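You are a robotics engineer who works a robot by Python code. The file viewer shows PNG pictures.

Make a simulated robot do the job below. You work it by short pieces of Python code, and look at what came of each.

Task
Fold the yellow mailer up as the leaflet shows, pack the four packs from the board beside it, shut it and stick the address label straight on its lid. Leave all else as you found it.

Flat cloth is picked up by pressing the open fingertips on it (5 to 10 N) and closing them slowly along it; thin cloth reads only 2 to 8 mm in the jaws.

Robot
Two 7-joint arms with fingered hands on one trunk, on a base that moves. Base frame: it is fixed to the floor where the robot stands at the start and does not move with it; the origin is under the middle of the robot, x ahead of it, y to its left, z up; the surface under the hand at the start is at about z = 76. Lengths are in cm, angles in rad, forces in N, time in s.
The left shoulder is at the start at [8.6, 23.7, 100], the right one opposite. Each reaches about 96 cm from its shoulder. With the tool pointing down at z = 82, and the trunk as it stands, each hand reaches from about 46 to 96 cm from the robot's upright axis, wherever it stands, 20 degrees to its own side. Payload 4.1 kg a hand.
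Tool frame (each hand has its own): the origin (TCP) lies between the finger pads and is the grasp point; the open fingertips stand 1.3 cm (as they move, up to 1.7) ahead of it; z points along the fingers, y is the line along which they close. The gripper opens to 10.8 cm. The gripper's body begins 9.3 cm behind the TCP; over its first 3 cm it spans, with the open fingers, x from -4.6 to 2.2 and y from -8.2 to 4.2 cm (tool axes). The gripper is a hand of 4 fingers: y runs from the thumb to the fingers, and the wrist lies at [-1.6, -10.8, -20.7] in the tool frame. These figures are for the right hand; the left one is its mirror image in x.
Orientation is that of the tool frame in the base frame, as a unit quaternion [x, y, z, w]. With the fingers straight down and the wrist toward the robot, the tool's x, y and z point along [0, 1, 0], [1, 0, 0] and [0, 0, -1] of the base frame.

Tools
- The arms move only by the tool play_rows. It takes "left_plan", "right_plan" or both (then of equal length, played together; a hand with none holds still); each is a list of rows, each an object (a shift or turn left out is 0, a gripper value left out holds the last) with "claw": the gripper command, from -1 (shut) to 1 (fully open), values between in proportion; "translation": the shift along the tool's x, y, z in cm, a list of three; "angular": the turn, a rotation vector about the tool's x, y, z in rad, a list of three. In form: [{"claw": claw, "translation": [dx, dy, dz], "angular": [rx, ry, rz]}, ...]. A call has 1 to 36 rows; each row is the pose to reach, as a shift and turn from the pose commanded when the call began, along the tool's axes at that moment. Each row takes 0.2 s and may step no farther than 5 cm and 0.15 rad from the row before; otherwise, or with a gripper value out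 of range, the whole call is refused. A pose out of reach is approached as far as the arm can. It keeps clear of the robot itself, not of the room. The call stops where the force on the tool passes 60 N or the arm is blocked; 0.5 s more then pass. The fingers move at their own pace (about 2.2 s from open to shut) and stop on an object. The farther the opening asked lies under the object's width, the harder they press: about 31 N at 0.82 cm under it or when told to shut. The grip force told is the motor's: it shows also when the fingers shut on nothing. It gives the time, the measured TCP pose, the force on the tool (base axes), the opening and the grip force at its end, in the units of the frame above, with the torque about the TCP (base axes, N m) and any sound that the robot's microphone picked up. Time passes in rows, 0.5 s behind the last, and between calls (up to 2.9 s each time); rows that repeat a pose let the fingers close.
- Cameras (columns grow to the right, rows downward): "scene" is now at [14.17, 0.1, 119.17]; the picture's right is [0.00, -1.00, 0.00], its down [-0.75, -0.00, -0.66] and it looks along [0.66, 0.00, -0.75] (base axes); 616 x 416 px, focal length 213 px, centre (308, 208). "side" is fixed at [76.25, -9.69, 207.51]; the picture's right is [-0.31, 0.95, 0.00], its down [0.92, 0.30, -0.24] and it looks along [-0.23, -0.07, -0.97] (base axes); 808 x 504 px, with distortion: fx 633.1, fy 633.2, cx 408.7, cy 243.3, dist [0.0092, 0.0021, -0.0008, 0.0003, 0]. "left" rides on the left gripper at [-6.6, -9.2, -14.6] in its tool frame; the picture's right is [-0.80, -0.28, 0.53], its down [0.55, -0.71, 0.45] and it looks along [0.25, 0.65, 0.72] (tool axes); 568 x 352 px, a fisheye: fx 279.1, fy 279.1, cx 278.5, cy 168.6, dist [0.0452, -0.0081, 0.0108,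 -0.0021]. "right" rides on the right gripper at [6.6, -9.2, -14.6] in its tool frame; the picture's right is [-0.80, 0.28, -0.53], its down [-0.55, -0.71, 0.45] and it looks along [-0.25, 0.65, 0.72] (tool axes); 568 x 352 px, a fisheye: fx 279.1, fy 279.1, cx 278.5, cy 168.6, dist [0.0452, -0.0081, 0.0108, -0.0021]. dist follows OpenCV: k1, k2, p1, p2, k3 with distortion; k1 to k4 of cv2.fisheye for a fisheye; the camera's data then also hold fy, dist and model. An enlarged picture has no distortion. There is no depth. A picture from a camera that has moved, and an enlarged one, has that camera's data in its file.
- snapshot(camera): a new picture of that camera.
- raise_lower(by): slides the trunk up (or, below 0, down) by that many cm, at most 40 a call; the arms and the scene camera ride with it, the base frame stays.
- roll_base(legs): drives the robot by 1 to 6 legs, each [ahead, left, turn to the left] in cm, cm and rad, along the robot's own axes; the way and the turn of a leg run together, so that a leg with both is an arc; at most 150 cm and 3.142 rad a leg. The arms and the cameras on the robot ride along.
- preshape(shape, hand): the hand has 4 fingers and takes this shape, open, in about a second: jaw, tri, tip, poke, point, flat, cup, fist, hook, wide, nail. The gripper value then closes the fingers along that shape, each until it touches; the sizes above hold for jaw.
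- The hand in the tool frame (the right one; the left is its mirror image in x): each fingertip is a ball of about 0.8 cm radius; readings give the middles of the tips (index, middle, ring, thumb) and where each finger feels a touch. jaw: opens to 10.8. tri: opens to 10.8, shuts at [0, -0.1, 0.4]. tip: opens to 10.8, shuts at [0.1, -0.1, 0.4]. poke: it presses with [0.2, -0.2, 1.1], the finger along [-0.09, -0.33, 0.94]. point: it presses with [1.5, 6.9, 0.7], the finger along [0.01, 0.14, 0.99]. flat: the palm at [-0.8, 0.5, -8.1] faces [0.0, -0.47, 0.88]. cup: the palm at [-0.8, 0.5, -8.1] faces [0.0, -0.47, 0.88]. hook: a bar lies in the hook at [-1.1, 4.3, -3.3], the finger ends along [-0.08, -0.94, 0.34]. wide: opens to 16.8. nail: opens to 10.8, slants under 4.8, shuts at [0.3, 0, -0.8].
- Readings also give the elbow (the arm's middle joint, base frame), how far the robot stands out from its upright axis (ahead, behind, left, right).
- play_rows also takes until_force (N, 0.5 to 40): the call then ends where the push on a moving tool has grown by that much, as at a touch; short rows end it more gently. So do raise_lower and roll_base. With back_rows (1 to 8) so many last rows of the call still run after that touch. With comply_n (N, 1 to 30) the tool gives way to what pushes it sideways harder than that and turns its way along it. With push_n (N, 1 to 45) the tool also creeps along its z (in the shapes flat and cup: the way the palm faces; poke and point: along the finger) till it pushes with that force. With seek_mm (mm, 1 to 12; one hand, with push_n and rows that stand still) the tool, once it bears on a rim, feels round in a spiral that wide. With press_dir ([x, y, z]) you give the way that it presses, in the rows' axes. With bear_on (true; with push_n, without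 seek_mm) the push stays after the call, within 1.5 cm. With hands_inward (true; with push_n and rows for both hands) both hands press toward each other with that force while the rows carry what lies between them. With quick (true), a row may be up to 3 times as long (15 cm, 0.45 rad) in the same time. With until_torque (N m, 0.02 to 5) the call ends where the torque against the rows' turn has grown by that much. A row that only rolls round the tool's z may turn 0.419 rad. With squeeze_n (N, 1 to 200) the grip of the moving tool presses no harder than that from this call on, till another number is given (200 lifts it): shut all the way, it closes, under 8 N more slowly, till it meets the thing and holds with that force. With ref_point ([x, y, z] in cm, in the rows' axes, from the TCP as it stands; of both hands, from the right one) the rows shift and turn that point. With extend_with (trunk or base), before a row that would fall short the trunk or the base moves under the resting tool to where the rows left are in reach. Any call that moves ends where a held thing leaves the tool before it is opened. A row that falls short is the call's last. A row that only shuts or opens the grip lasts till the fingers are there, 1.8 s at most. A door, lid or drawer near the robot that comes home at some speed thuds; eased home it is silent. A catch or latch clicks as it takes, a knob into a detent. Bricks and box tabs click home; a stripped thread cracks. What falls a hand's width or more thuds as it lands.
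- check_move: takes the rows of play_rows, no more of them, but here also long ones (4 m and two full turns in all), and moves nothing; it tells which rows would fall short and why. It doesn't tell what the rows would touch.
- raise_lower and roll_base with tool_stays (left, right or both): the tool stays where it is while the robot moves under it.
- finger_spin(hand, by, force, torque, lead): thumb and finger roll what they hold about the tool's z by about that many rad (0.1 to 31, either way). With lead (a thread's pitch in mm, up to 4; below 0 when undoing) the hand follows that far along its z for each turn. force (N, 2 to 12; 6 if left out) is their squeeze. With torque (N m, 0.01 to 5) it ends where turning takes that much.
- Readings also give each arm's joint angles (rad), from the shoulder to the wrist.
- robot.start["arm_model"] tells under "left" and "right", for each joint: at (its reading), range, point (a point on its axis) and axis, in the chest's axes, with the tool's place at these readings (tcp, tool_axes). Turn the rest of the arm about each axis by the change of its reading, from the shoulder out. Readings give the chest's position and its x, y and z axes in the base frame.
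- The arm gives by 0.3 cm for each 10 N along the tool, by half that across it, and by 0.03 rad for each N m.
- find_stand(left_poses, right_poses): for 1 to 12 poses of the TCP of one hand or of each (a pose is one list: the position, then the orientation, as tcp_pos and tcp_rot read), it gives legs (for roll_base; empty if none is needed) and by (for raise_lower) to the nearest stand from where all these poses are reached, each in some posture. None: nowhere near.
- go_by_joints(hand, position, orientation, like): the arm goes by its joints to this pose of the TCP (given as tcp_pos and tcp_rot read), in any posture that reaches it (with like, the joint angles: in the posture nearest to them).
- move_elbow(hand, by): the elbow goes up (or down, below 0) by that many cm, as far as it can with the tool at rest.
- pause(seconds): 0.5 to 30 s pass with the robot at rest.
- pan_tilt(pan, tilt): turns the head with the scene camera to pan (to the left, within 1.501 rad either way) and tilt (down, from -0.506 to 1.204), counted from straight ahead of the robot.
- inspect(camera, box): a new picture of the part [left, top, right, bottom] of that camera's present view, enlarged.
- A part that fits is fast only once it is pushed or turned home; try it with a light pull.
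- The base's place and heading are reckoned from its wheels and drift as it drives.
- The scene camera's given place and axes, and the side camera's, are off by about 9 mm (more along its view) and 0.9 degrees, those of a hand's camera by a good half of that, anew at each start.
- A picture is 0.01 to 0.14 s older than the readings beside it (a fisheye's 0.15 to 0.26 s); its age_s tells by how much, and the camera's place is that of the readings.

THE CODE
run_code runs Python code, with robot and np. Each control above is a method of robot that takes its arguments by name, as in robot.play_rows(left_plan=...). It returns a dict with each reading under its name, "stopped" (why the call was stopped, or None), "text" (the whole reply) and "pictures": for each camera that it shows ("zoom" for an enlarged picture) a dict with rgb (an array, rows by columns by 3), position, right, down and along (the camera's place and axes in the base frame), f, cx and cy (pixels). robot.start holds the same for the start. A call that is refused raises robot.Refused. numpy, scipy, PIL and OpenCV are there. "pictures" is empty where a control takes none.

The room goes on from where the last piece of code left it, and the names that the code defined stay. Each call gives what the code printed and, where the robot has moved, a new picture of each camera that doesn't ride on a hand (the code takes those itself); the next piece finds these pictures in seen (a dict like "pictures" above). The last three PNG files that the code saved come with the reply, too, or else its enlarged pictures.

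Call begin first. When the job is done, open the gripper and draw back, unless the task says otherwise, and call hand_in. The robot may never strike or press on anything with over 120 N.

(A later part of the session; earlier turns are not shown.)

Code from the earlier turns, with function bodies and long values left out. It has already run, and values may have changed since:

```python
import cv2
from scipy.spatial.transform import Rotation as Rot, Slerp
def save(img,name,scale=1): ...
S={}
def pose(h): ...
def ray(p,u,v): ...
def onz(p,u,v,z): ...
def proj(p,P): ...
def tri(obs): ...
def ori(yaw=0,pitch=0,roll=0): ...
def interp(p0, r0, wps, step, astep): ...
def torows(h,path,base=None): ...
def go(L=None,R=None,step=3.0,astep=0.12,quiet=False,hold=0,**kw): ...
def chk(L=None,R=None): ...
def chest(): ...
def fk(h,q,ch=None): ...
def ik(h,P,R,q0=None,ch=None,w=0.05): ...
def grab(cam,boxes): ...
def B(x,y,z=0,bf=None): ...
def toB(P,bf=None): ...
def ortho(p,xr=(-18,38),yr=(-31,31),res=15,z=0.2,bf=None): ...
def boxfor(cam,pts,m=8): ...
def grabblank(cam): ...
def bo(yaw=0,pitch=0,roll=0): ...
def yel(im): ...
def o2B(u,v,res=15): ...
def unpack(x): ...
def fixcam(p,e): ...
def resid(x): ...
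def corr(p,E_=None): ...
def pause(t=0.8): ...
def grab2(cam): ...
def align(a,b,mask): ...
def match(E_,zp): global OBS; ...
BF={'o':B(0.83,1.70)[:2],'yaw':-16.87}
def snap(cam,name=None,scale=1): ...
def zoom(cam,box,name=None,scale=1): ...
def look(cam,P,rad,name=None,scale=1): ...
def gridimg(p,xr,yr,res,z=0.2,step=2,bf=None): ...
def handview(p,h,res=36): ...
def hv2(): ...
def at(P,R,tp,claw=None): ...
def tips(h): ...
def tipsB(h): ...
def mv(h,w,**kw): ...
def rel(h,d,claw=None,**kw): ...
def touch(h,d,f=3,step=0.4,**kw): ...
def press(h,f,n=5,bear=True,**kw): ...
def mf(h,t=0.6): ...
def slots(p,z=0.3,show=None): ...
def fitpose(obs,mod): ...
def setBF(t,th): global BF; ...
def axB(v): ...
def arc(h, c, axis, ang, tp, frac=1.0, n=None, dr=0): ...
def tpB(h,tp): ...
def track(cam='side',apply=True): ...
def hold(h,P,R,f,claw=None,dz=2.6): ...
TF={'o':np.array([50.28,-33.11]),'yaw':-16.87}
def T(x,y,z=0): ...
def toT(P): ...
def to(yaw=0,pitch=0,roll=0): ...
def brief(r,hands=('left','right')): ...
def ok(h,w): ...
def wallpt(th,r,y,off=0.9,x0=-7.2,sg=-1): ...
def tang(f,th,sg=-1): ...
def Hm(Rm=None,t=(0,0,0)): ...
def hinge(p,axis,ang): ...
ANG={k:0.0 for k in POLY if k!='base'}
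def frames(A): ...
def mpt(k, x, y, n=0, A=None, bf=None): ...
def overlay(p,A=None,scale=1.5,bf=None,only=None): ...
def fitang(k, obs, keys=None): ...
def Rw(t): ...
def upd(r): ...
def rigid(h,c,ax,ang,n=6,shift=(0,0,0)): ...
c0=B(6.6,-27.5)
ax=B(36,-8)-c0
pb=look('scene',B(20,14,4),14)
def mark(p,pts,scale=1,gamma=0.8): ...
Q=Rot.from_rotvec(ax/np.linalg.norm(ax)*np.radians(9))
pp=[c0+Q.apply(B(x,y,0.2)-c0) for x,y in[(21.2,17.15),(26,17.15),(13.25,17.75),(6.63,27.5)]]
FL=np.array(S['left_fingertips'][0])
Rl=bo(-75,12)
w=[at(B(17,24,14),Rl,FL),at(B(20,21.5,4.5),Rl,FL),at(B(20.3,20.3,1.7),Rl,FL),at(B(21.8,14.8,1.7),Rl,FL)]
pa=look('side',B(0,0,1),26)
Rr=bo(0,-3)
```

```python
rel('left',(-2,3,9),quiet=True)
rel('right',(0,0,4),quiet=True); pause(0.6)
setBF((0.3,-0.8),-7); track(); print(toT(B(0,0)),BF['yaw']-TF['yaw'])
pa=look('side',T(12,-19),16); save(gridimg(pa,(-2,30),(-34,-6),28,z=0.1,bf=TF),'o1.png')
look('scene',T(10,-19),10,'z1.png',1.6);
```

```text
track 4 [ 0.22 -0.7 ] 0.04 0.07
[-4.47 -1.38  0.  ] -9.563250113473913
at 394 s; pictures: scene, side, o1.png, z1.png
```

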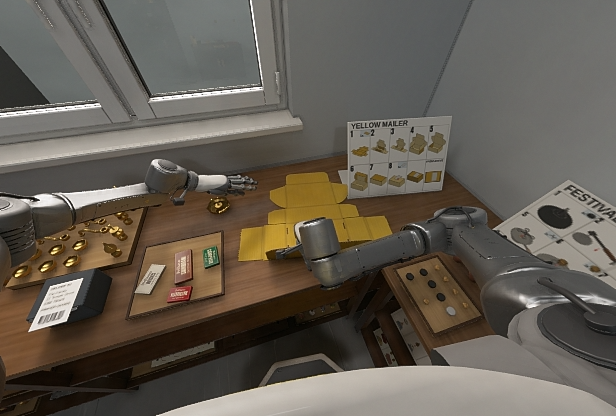

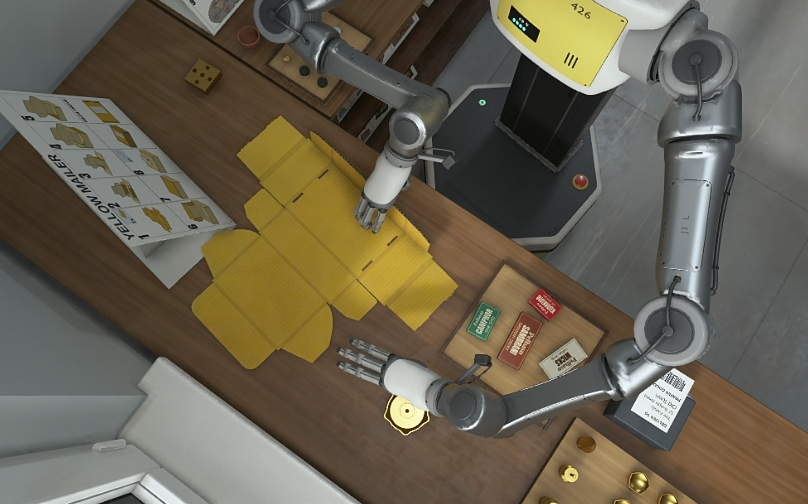

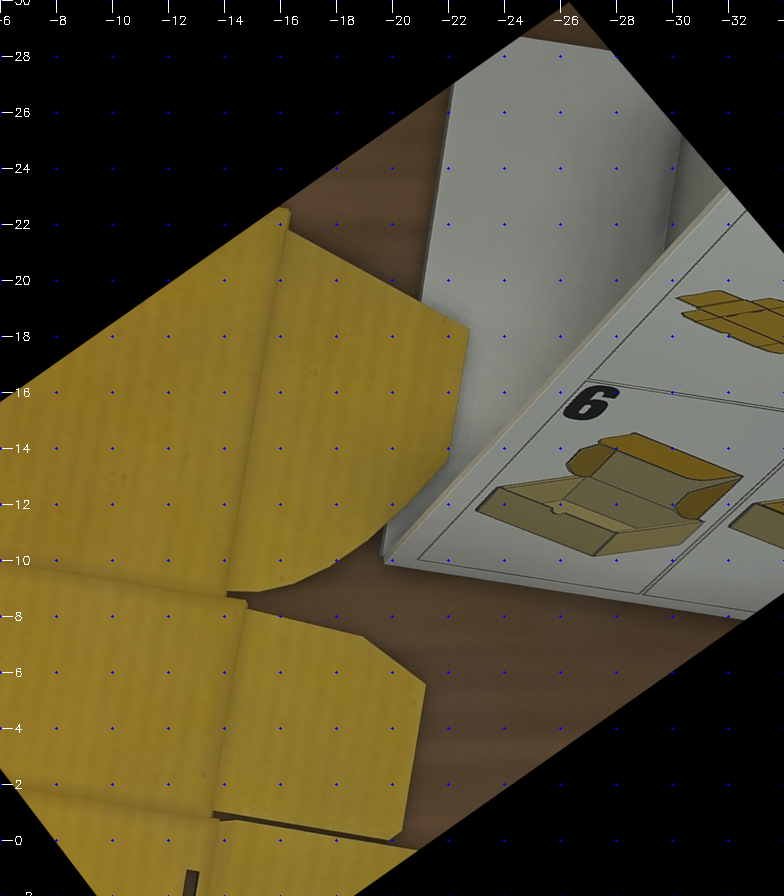

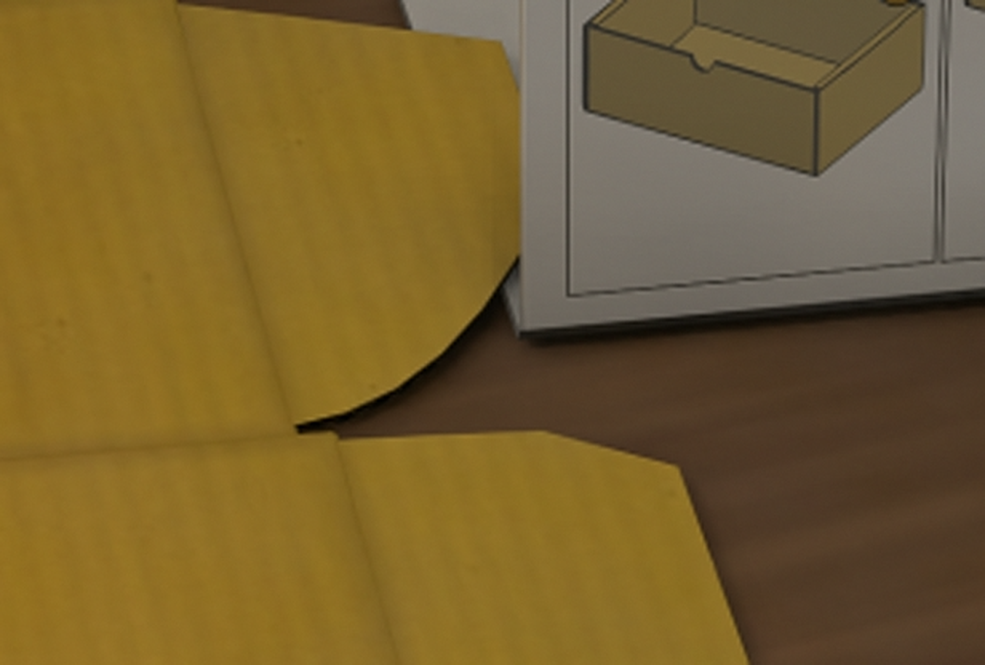

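```python
Rr=bo(0,5)
go(R=(B(-7.75,5.5,5.8),Rr,-0.1),step=1,quiet=True)
r=go(R=(None,None,-1),hold=2,squeeze_n=20); print(S['right_fingertips'],mf('right'))
def carry(h,tx,ty,tyaw,lift=0.0,step=0.6,n=None):
    # move the held blank to a pose given in the table frame
    global BF
    P,R=pose(h); pb=toB(P); o0,y0=BF['o'].copy(),BF['yaw']; o1,y1=T(tx,ty)[:2],TF['yaw']+tyaw
    n=n or int(max(np.linalg.norm(o1-o0)/step,abs(y1-y0)/1.0,2)); w=[]
    if lift: w.append((P+[0,0,lift],R))
    for i in range(1,n+1):
        bf={'o':o0+(o1-o0)*i/n,'yaw':y0+(y1-y0)*i/n}
        w.append((B(pb[0],pb[1],pb[2]+lift,bf),Rot.from_euler('z',bf['yaw']-y0,degrees=True)*R))
    if lift: w.append((w[-1][0]-[0,0,lift],w[-1][1]))
    r=mv(h,w); BF={'o':o1,'yaw':y1}; return r
carry('right',-4.8,0.5,0,0.2); pause(0.5); track(); print(toT(B(0,0)),BF['yaw']-TF['yaw'])
carry('right',-6,1.3,2,0.2); pause(0.5); track(); print(toT(B(0,0)),BF['yaw']-TF['yaw'])
upd(robot.preshape(shape='nail',hand='left')); go(L=(None,None,-0.1),quiet=True); pause(0.5); print(S['left_fingertips'])
```

```text
t=397.7 stopped=None
 right B[-7.68  5.45  5.88] F [0.2 0.  0.2] w 0.00 g 19.9 el [ 15. -51.  98.] touch [[0.96, -0.19, 0.43], [-1.0, -0.35, 0.26], [-2.82, -0.22, 0.08], [-0.05, -0.6, 0.27]]
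[[1.04, 0.21, 0.39], [-1.11, 0.3, 0.29], [-2.78, 0.18, 0.11], [0.14, -1.12, 0.28]] [ 0.21 -0.24  0.15]
t=401.0 stopped=None
 right B[-9.09  5.97  5.77] F [-0.2  0.8 -0.9] w 0.00 g 20.3 el [ 14. -53.  99.] touch [[0.78, -0.16, 0.43], [-0.88, -0.29, 0.42], [-2.67, -0.42, 0.01], [0.03, -0.58, 0.3]]
track 4 [-0.65 -0.43] -3.3 0.09
[-5.45  0.07  0.  ] -3.3013837085930895
t=403.4 stopped=None
 right B[-8.37  5.92  5.63] F [-0.4  0.1  1. ] w 0.00 g 20.2 el [ 14. -54.  99.] touch [[0.92, -0.13, 0.53], [-0.85, -0.36, 0.43], [-2.73, -0.5, 0.06], [0.06, -0.47, 0.29]]
track 4 [-0.38 -0.48] -3.79 0.1
[-6.36  0.8   0.  ] -1.791795764984304
[[-0.03, 3.23, -0.74], [0.99, -0.38, -5.09], [2.69, -0.72, -5.97], [0.17, -3.29, -0.88]]
at 407 s; pictures: scene, side, 604_zoom.png, 608_zoom.png
```

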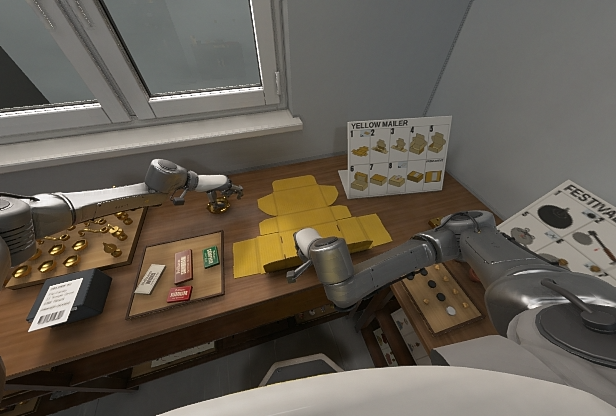

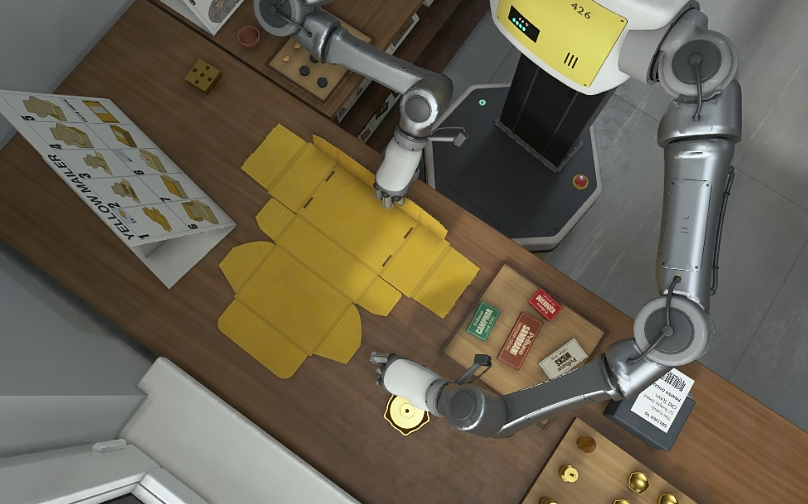

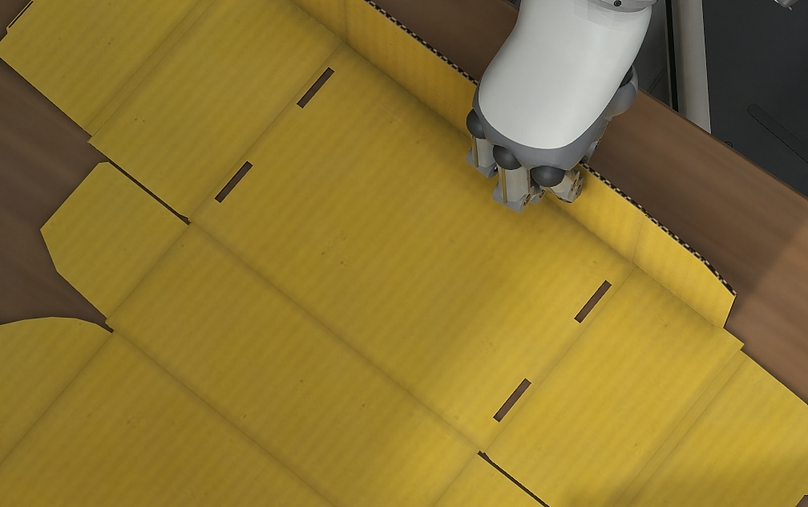

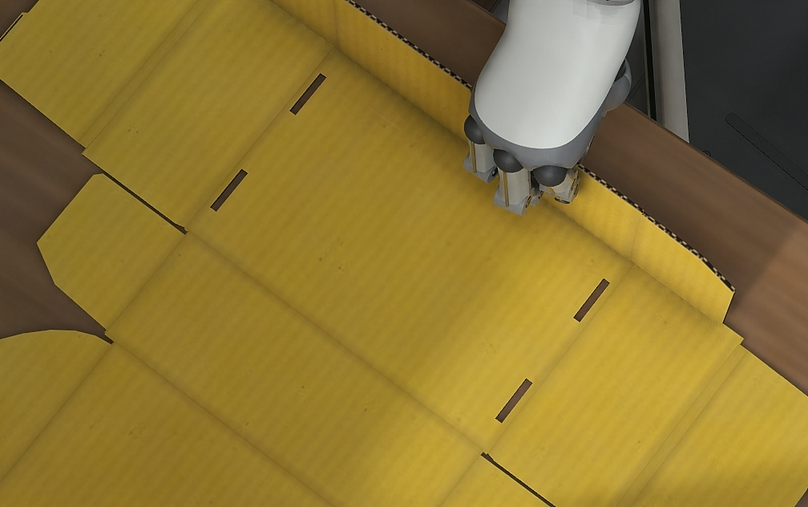

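```python
c0=B(6.6,-27.5); ax=B(36,-8)-c0
r=go(R=rigid('right',c0,ax,8.5,8),quiet=True); pause(0.8)
pa=look('side',B(20,14,4),14); pb=look('scene',B(20,14,4),14)
Q=Rot.from_rotvec(ax/np.linalg.norm(ax)*np.radians(8.0))
pp=[c0+Q.apply(B(x,y,0.2)-c0) for x,y in[(21.2,17.15),(26,17.15),(13.25,17.75)]]; print(toB(np.array(pp)),proj(pa,pp),proj(pb,pp))
save(mark(pa,pp),'z1.png'); save(mark(pb,pp),'z2.png')
```

```text
[[21.37 16.89  4.25]
 [26.16 16.91  3.88]
 [13.45 17.45  4.93]] [[452.84 334.29]
 [368.68 447.66]
 [604.06 158.79]] [[254.46 199.65]
 [245.83 135.15]
 [256.18 320.15]]
at 410 s; pictures: scene, side, z1.png, z2.png
```

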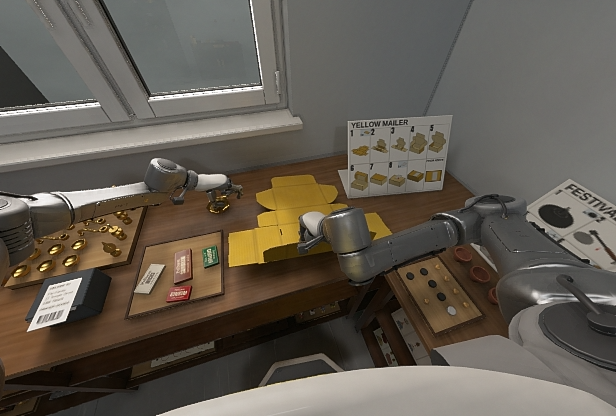

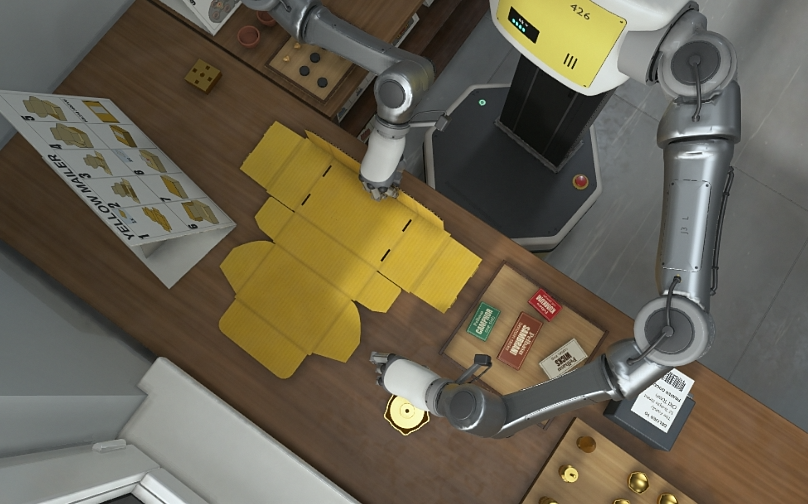

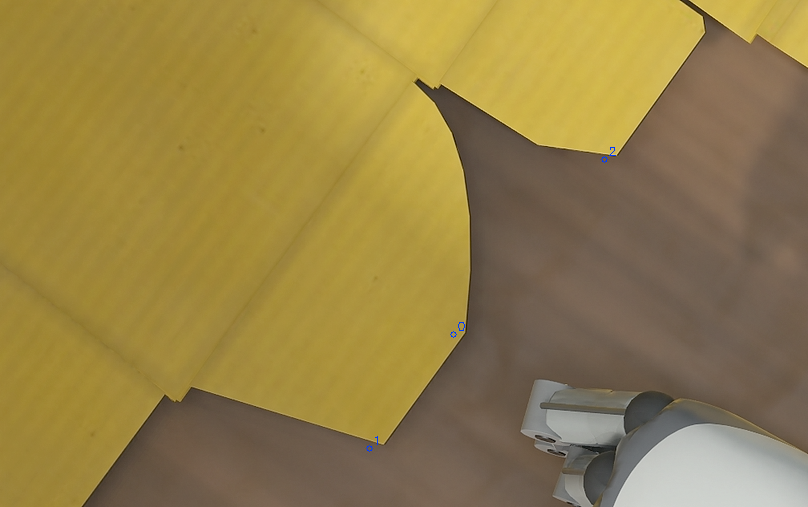

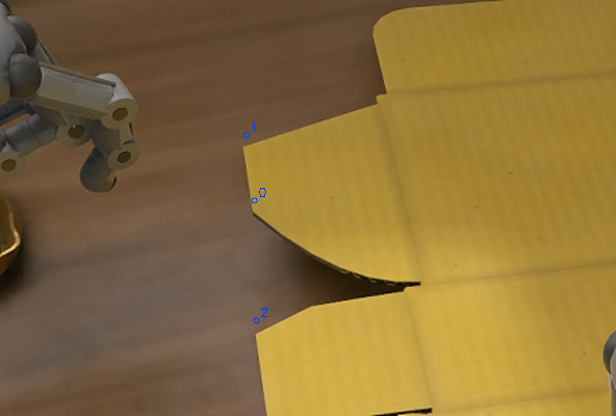

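```python
W=[]
for a,b in(((466,333),(252,212)),((384,444),(244,147))):
    X,e=tri([(pa,*a),(pb,*b)]); print(toB(X),e); W.append(toB(X))
wm=np.mean(W,0); TH=np.array(S['left_fingertips'][3])
Rl=bo(-85,33); zt=wm[2]-1.45
w=[at(B(wm[0]-0.6,wm[1]+4.5,9),Rl,TH),at(B(wm[0]-0.6,wm[1]+3,zt),Rl,TH),at(B(wm[0]-0.2,wm[1]-1.6,zt),Rl,TH)]
if ok('left',w):
    go(L=w[:1],step=2); go(L=w[1:],step=0.7,until_force=3); pause(0.6); print(tipsB('left'))
look('scene',B(20,20,3),14,'z1.png',2);
```

```text
[21.05 17.14  3.8 ] [0.03494795098499348, 0.034947950984997075]
[25.75 17.15  3.5 ] [0.05921609019638679, 0.059216090196392644]
t=411.7 stopped=None
 left B[22.88 18.21  9.99] F [ 0.2 -0.5  0.6] w 4.86 g 0.0 el [ 54.  20. 107.]
t=417.5 stopped=None
 left B[23.45 12.39  3.32] F [-0.6  0.6 -0.6] w 4.86 g 0.1 el [ 51.  12. 102.] touch [None, None, None, [0.27, -4.22, -2.8]]
[[23.61 10.06  5.7 ]
 [24.15 15.53  7.38]
 [25.77 16.44  7.94]
 [23.33 15.61  2.27]]
at 418 s; pictures: scene, side, z1.png
```

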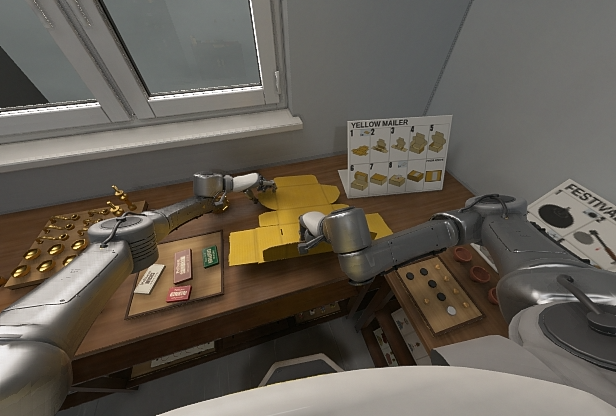

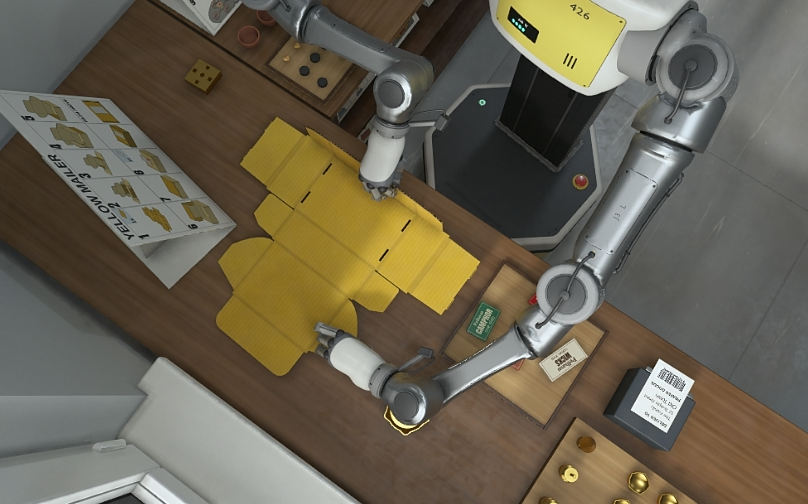

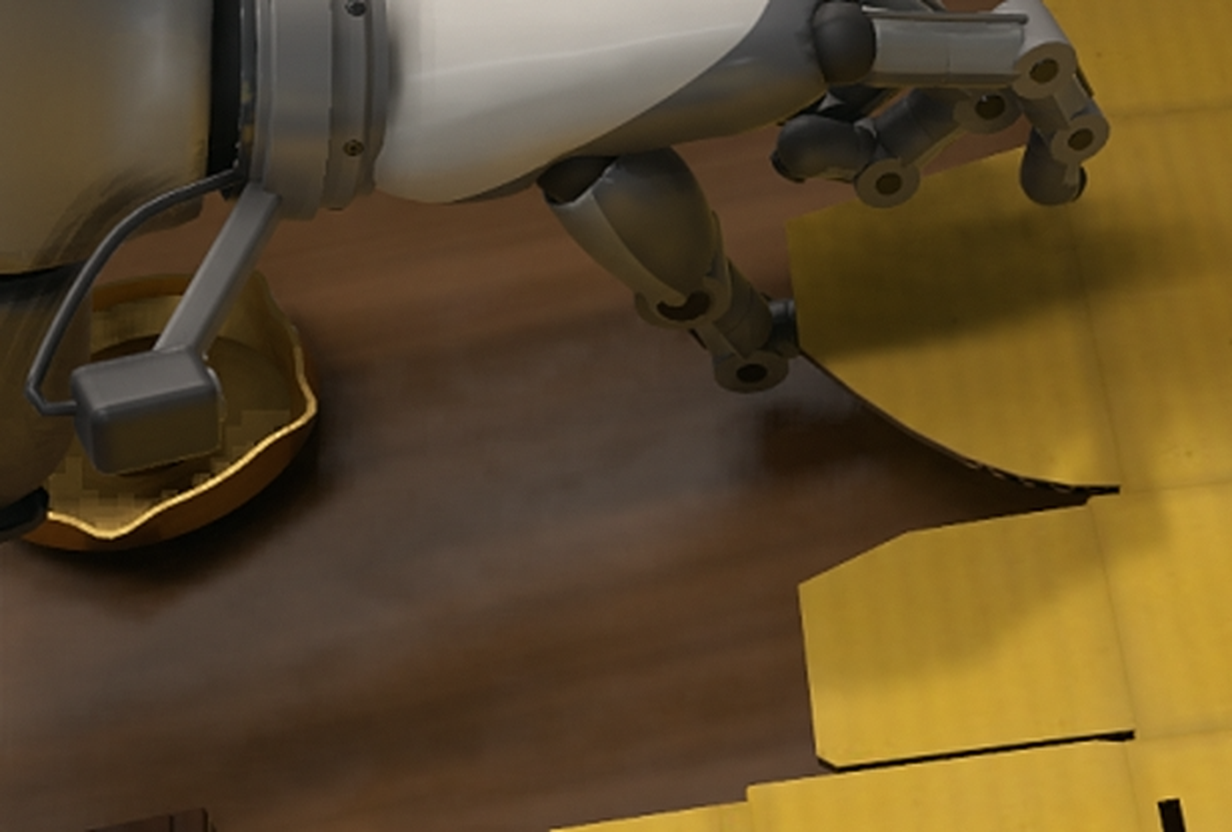

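```python
r=go(R=rigid('right',c0,ax,-4,5),quiet=True); print(mf('left'),S['left_touch'])
r=go(R=rigid('right',c0,ax,-3,5),quiet=True); print(mf('left'),S['left_touch'])
go(R=(None,None,-0.6),quiet=True); pause(0.6); print(mf('left'),S['left_touch'])
go(R=(None,None,0.2),quiet=True); pause(0.6); print(mf('left'),S['left_touch'])
pa=look('side',B(0,0,1),26); print(slots(pa,z=1.0))
look('scene',B(14,14,3),20,'z1.png',2);
```

```text
[-0.19  1.14 -0.69] [None, None, None, [0.23, -4.06, -2.83]]
[-0.07  0.63 -0.45] [None, None, None, [0.28, -4.22, -2.72]]
[-0.18 -0.05 -0.6 ] [None, None, None, [0.1, -2.66, -1.56]]
[ 0.02 -0.17  0.13] [None, None, None, [0.12, -2.65, -1.63]]
[[  3.48  10.73]
 [  3.41 -10.63]
 [ -3.94  10.9 ]
 [ -4.09 -10.54]]
at 428 s; pictures: scene, side, z1.png
```

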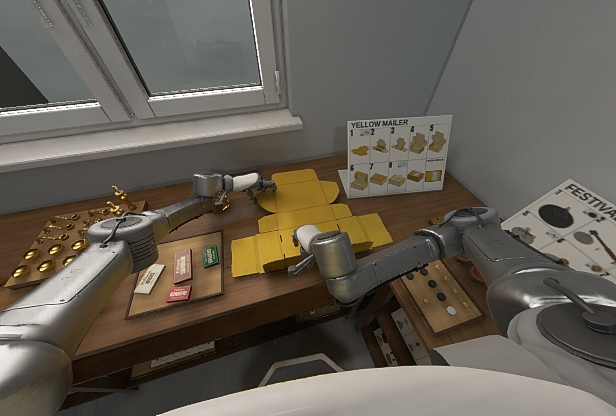

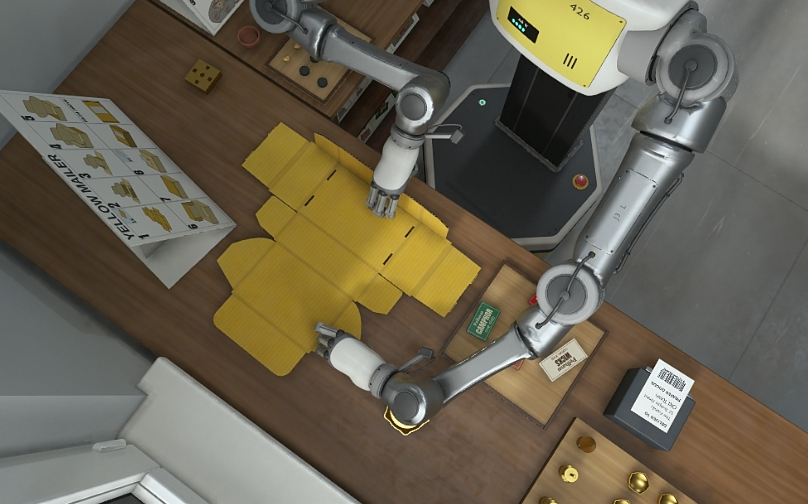

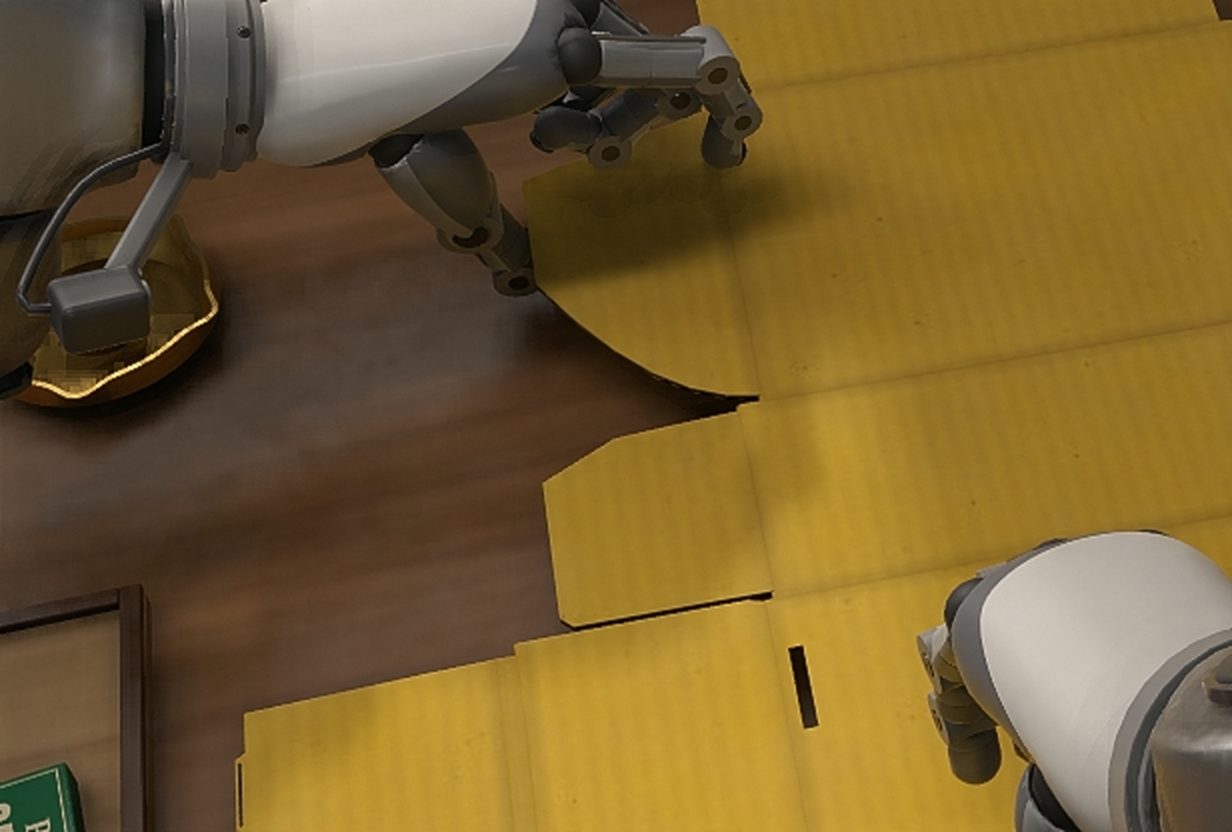

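```python
setBF((-0.3,0.1),-0.5)
Rr=bo(0,-3)
go(R=[(B(-7.6,6.5,6.5),Rr,1.0)],quiet=True,hold=3)
go(R=(B(-7.0,6.5,3.2),Rr),step=0.7,quiet=True)
r=touch('right',(0,0,-2.2),12,0.2); print(mf('right'),mf('left'),S['left_touch'],tipsB('right'))
r=press('right',18,8)
track(apply=False)
look('scene',B(14,14,3),20,'z1.png',2);
```

```text
t=433.0 stopped=stopped in row 11 (right hand): the force on the tool changed by as much as was asked; the commanded pose now 
 right B[-6.77  6.49  1.71] F [-0.6  0.   3.1] w 10.47 g 0.1 el [ 16. -51.  97.] touch [None, [-1.34, 6.5, 1.32], None, None]
[-0.67 -0.04  3.01] [-0.03 -0.07 -1.03] [None, None, None, [0.04, -2.58, -1.47]] [[ -0.74   7.38   1.13]
 [ -0.63   5.48   1.12]
 [ -0.62   3.66   1.44]
 [-12.9    5.7    1.87]]
t=436.0 stopped=None
 right B[-6.7   6.5   1.63] F [-3.8 -1.2 19. ] w 10.52 g 0.0 el [ 15. -51.  97.] touch [None, [-1.08, 6.35, 1.29], None, None]
track 4 [ 0.08 -0.02] -0.03 0.09
at 436 s; pictures: scene, side, z1.png
```

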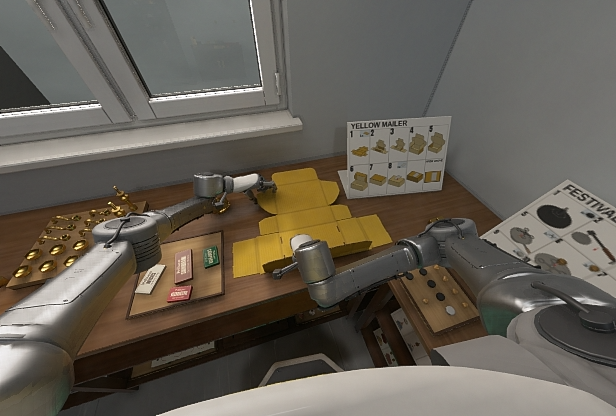

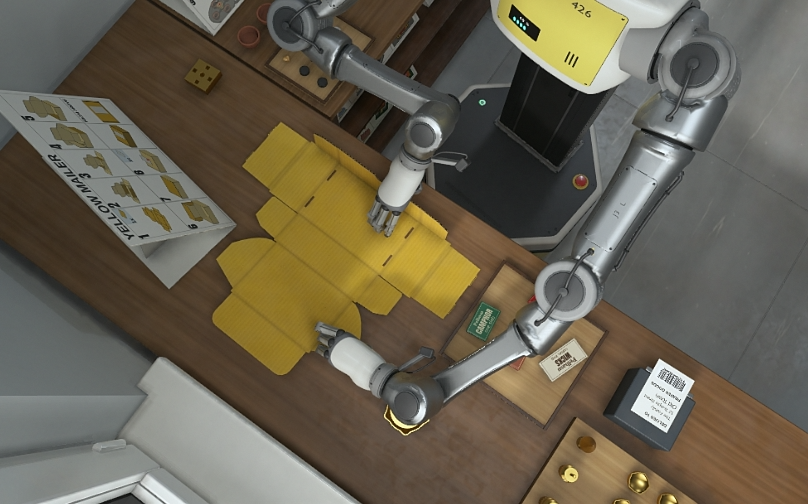

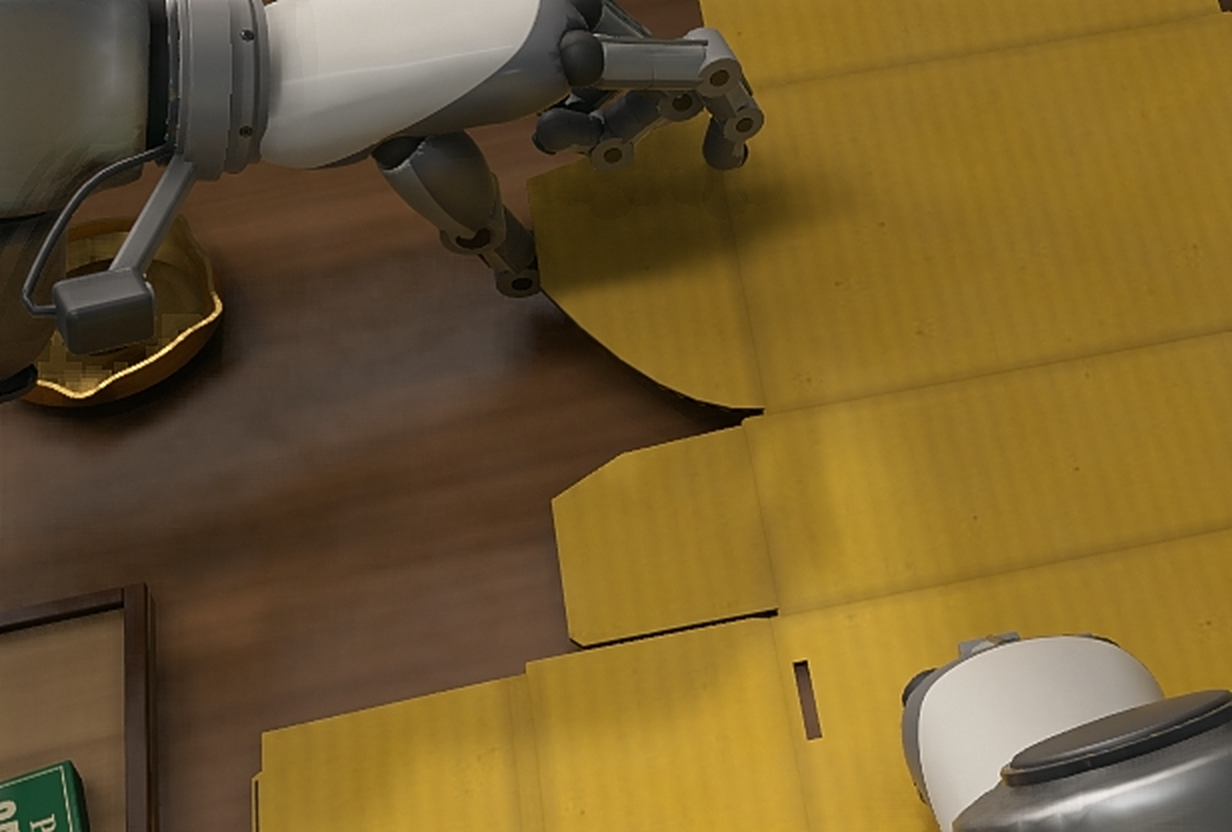

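```python
cK=B(7.2,0,0.2)
for k in range(4):
    w=arc('left',cK,(0,-1,0),14,TH,0.95,n=6,dr=-0.1)
    w=[(p+(B(0,-0.15)-B(0,0))*(i+1)/6,r_,None) for i,(p,r_,c) in enumerate(w)]
    if not ok('left',w[-1]): break
    r=go(L=w,quiet=True); f=mf('left',0.6); print(k,f,tipsB('left')[3],S['left_touch'],S['left_elbow'])
    if not S['left_touch']: break
ANG['K']=50; ANG['lid']=15; ANG['wL']=12
save(overlay(look('scene',B(10,8,10),30),scale=2),'z1.png')
```

```text
0 [ 0.92  0.27 -2.1 ] [22.22 15.52  6.3 ] [None, None, None, [0.04, -2.6, -1.42]] [52.03, 19.06, 103.31]
1 [ 1.13  1.08 -1.24] [20.27 15.41  9.67] [None, None, None, [-0.04, -2.56, -1.31]] [51.29, 24.0, 102.62]
2 [ 1.56  0.59 -1.09] [17.52 15.1  12.46] [None, None, None, [0.05, -2.59, -1.23]] [49.4, 27.42, 100.87]
3 [1.94 1.48 0.36] [14.15 14.95 14.61] [None, None, None, [-0.07, -2.46, -1.18]] [46.52, 29.92, 98.5]
at 445 s; pictures: scene, side, z1.png
```

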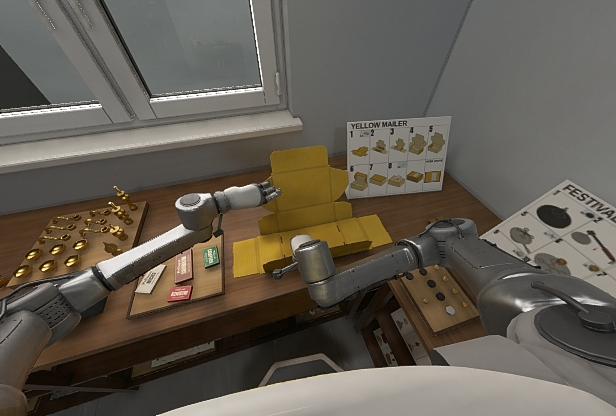

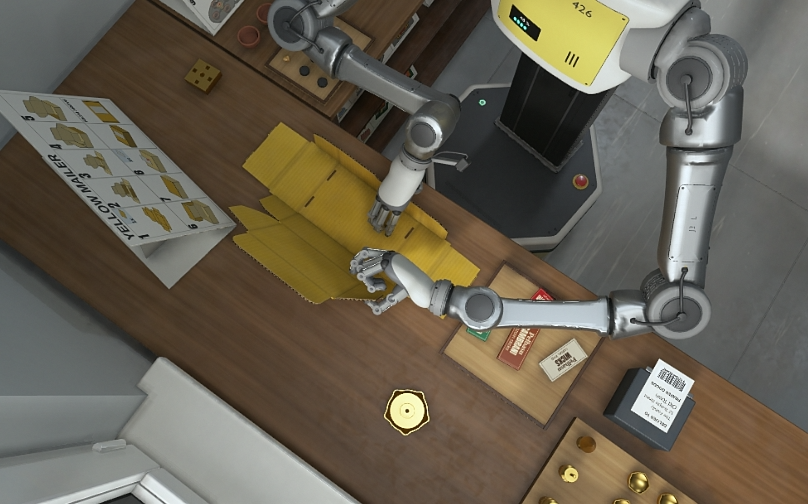

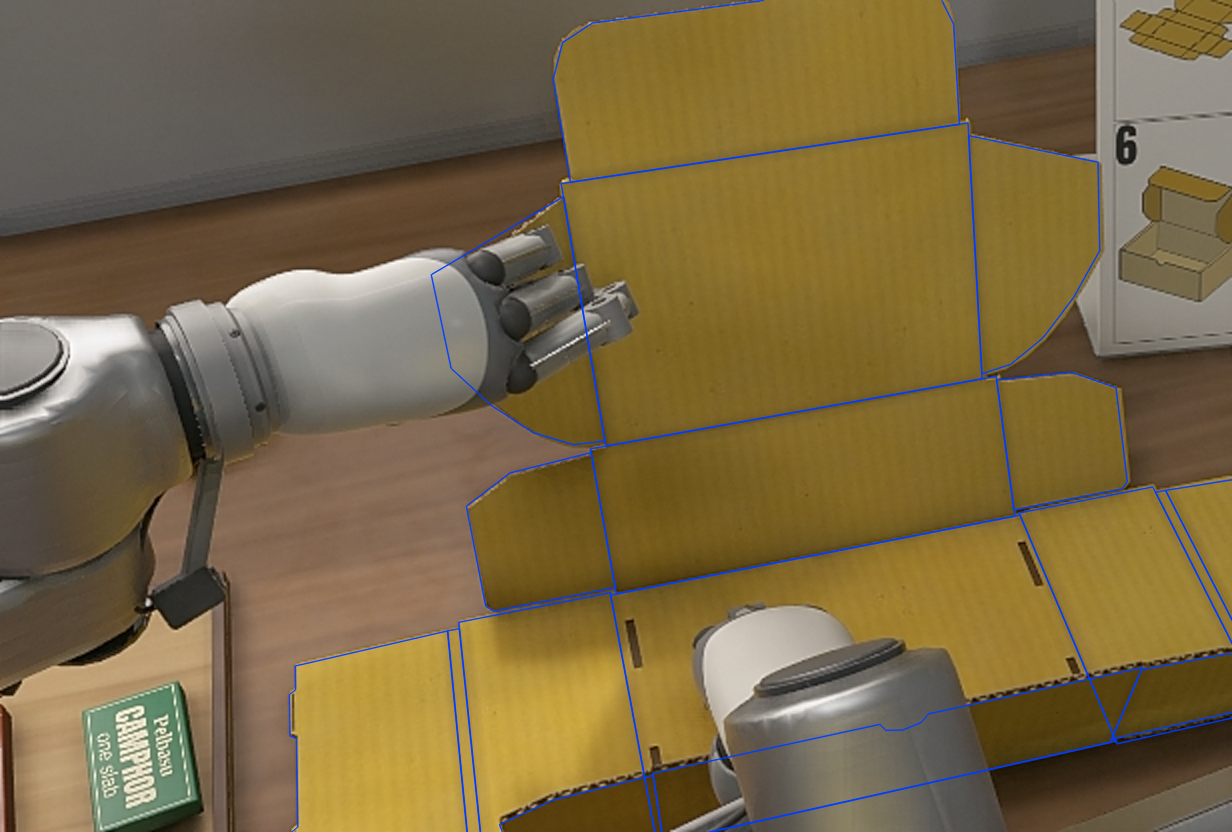

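```python
for k in range(2):
    w=arc('left',cK,(0,-1,0),13,TH,0.4,n=6,dr=0.0)
    if not ok('left',w[-1]): break
    r=go(L=w,quiet=True); f=mf('left',0.6); print(k,f,tipsB('left')[3],S['left_touch'],S['left_elbow'])
for k in range(5):
    r=go(L=arc('left',cK,(0,-1,0),-11,TH,0.4,n=4),quiet=True); f=mf('left',0.6); print(k,f,tipsB('left')[3],S['left_touch'])
    if not S['left_touch']: break
rel('left',(0,10,1),step=1.5); pause(0.6)
ANG['K']=52; ANG['lid']=0; ANG['wL']=2; ANG['F']=95
pb=look('scene',B(8,3,8),32); save(overlay(pb,scale=2),'z1.png')
pa=look('side',B(8,3,8),32); save(overlay(pa,scale=1.5),'z2.png')
```

```text
0 [ 2.03  0.26 -0.31] [10.73 14.96 15.63] [None, None, None, [-0.11, -2.63, -1.25]] [45.16, 32.16, 97.32]
1 [ 1.49  0.57 -0.45] [ 7.2  14.96 16.02] [None, None, None, [-0.08, -2.52, -1.06]] [42.69, 33.9, 95.77]
0 [0.67 1.36 0.38] [10.43 15.   15.64] [None, None, None, [-0.09, -2.62, -1.11]]
1 [0.49 0.39 0.1 ] [13.2  14.64 14.72] [None, None, None, [0.02, -2.51, -1.33]]
2 [0.45 0.36 0.06] [15.97 14.89 13.38] None
t=457.5 stopped=None
 left B[15.17 21.77 14.97] F [ 0.   0.5 -1.2] w 4.86 g 0.0 el [ 45.  36. 100.]
at 458 s; pictures: scene, side, z1.png, z2.png
```

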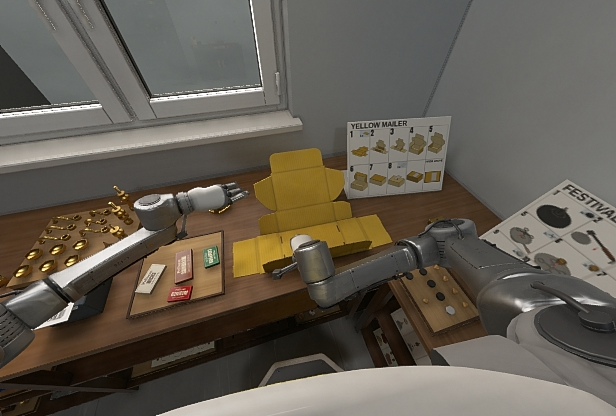

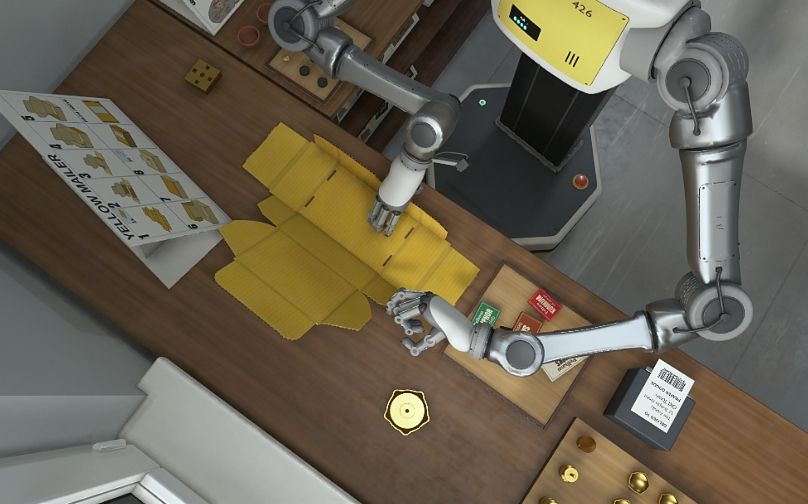

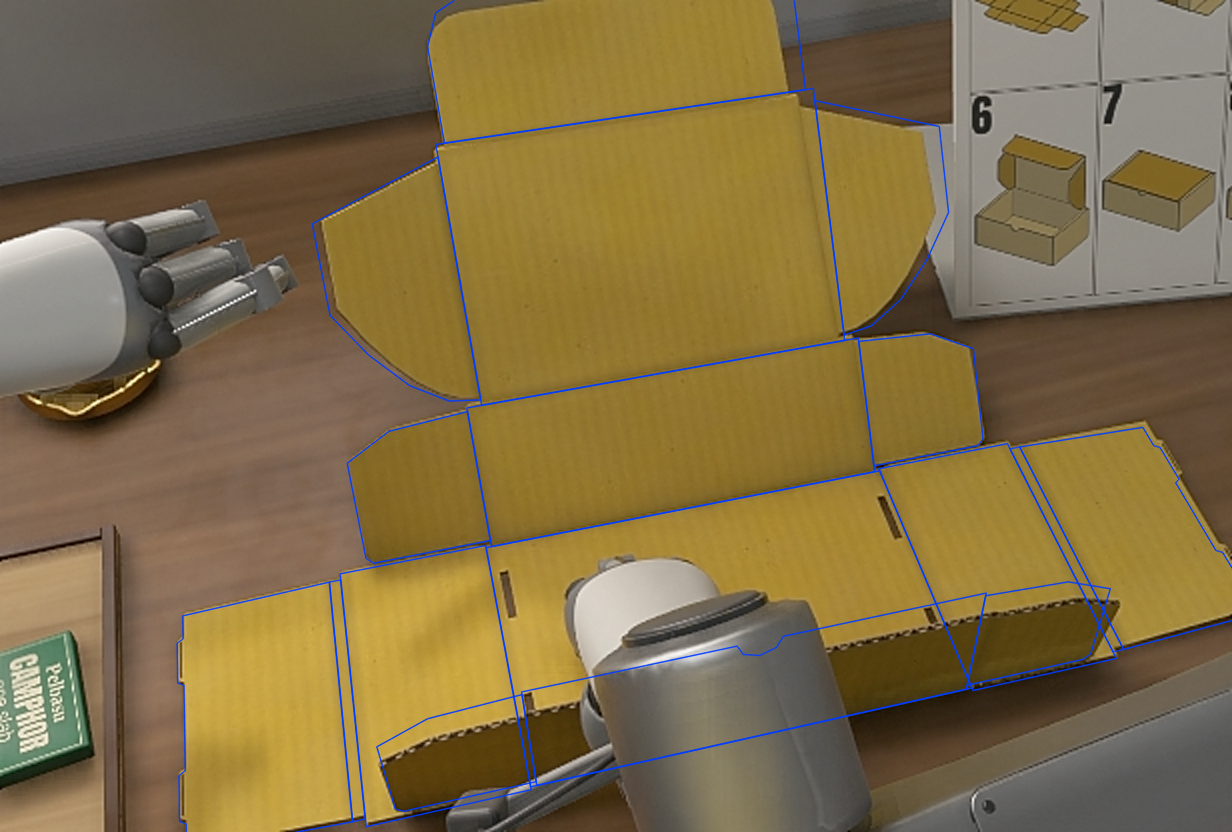

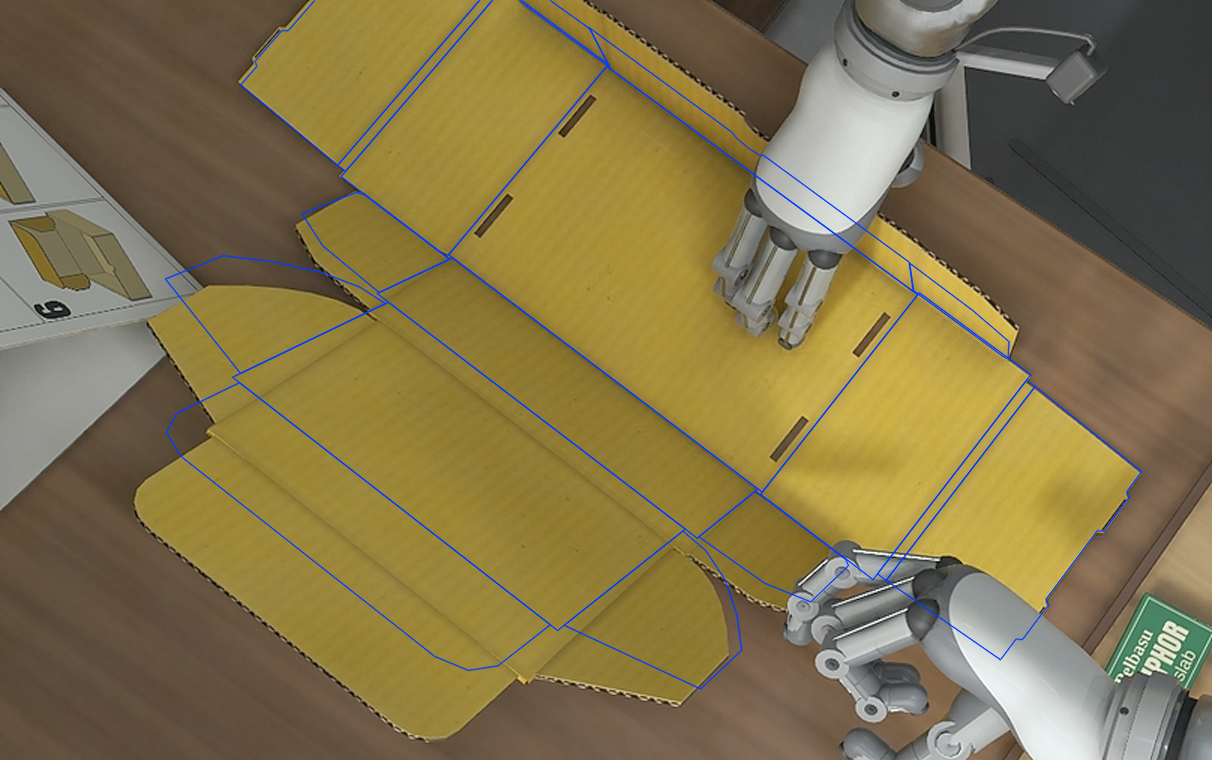

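```python
def px(u,v,s): return (u+0.5)/s-0.5,(v+0.5)/s-0.5
fitang(None,[(pa,*px(207,432,1.5),'lid',29.05,-10.25),(pa,*px(528,680,1.5),'lid',29.05,10.25),(pa,*px(297,228,1.5),'eKR',13.25,-17.75),(pa,*px(680,549,1.5),'K',15.05,11.05),(pa,*px(1018,329,1.5),'eFL',-13.25,17.75),
 (pb,*px(437,147,2),'lid',29.05,10.25),(pb,*px(800,94,2),'lid',29.05,-10.25),(pb,*px(382,765,2),'eFL',-13.25,17.75),(pb,*px(1118,601,2),'eFR',-13.25,-17.75)],['K','lid','F'])
rel('left',(2,4,5),quiet=True)
upd(robot.preshape(shape='flat',hand='left')); pause(0.5); FL=np.array(S['left_fingertips'][0]); print(S['left_fingertips'])
def kpt(th,r,y,off=1.0): return wallpt(th,r,y,off,7.2,1)
for yaw in(-80,-90,-100):
    print(yaw,ok('left',at(kpt(44,11,9,2),bo(yaw,25),FL)),ok('left',at(kpt(120,7,8),bo(yaw-10,15),FL)))
```

```text
{'K': np.float64(42.9), 'lid': np.float64(-1.0), 'F': np.float64(86.8)} [ 1.3 -0.9  0.1  0.6 -0.7 -0.9  4.7  3.2  0.1 -0.1 -1.1  1.2 -2.2  0.9 -1.9 -0.7 -0.2  0.9]
[[-1.17, 10.36, -2.6], [1.08, 11.41, -2.12], [3.48, 10.49, -2.41], [-1.39, 5.41, -2.98]]
-80 True True
-90 True True
-100 True True
at 461 s; pictures: scene, side
```

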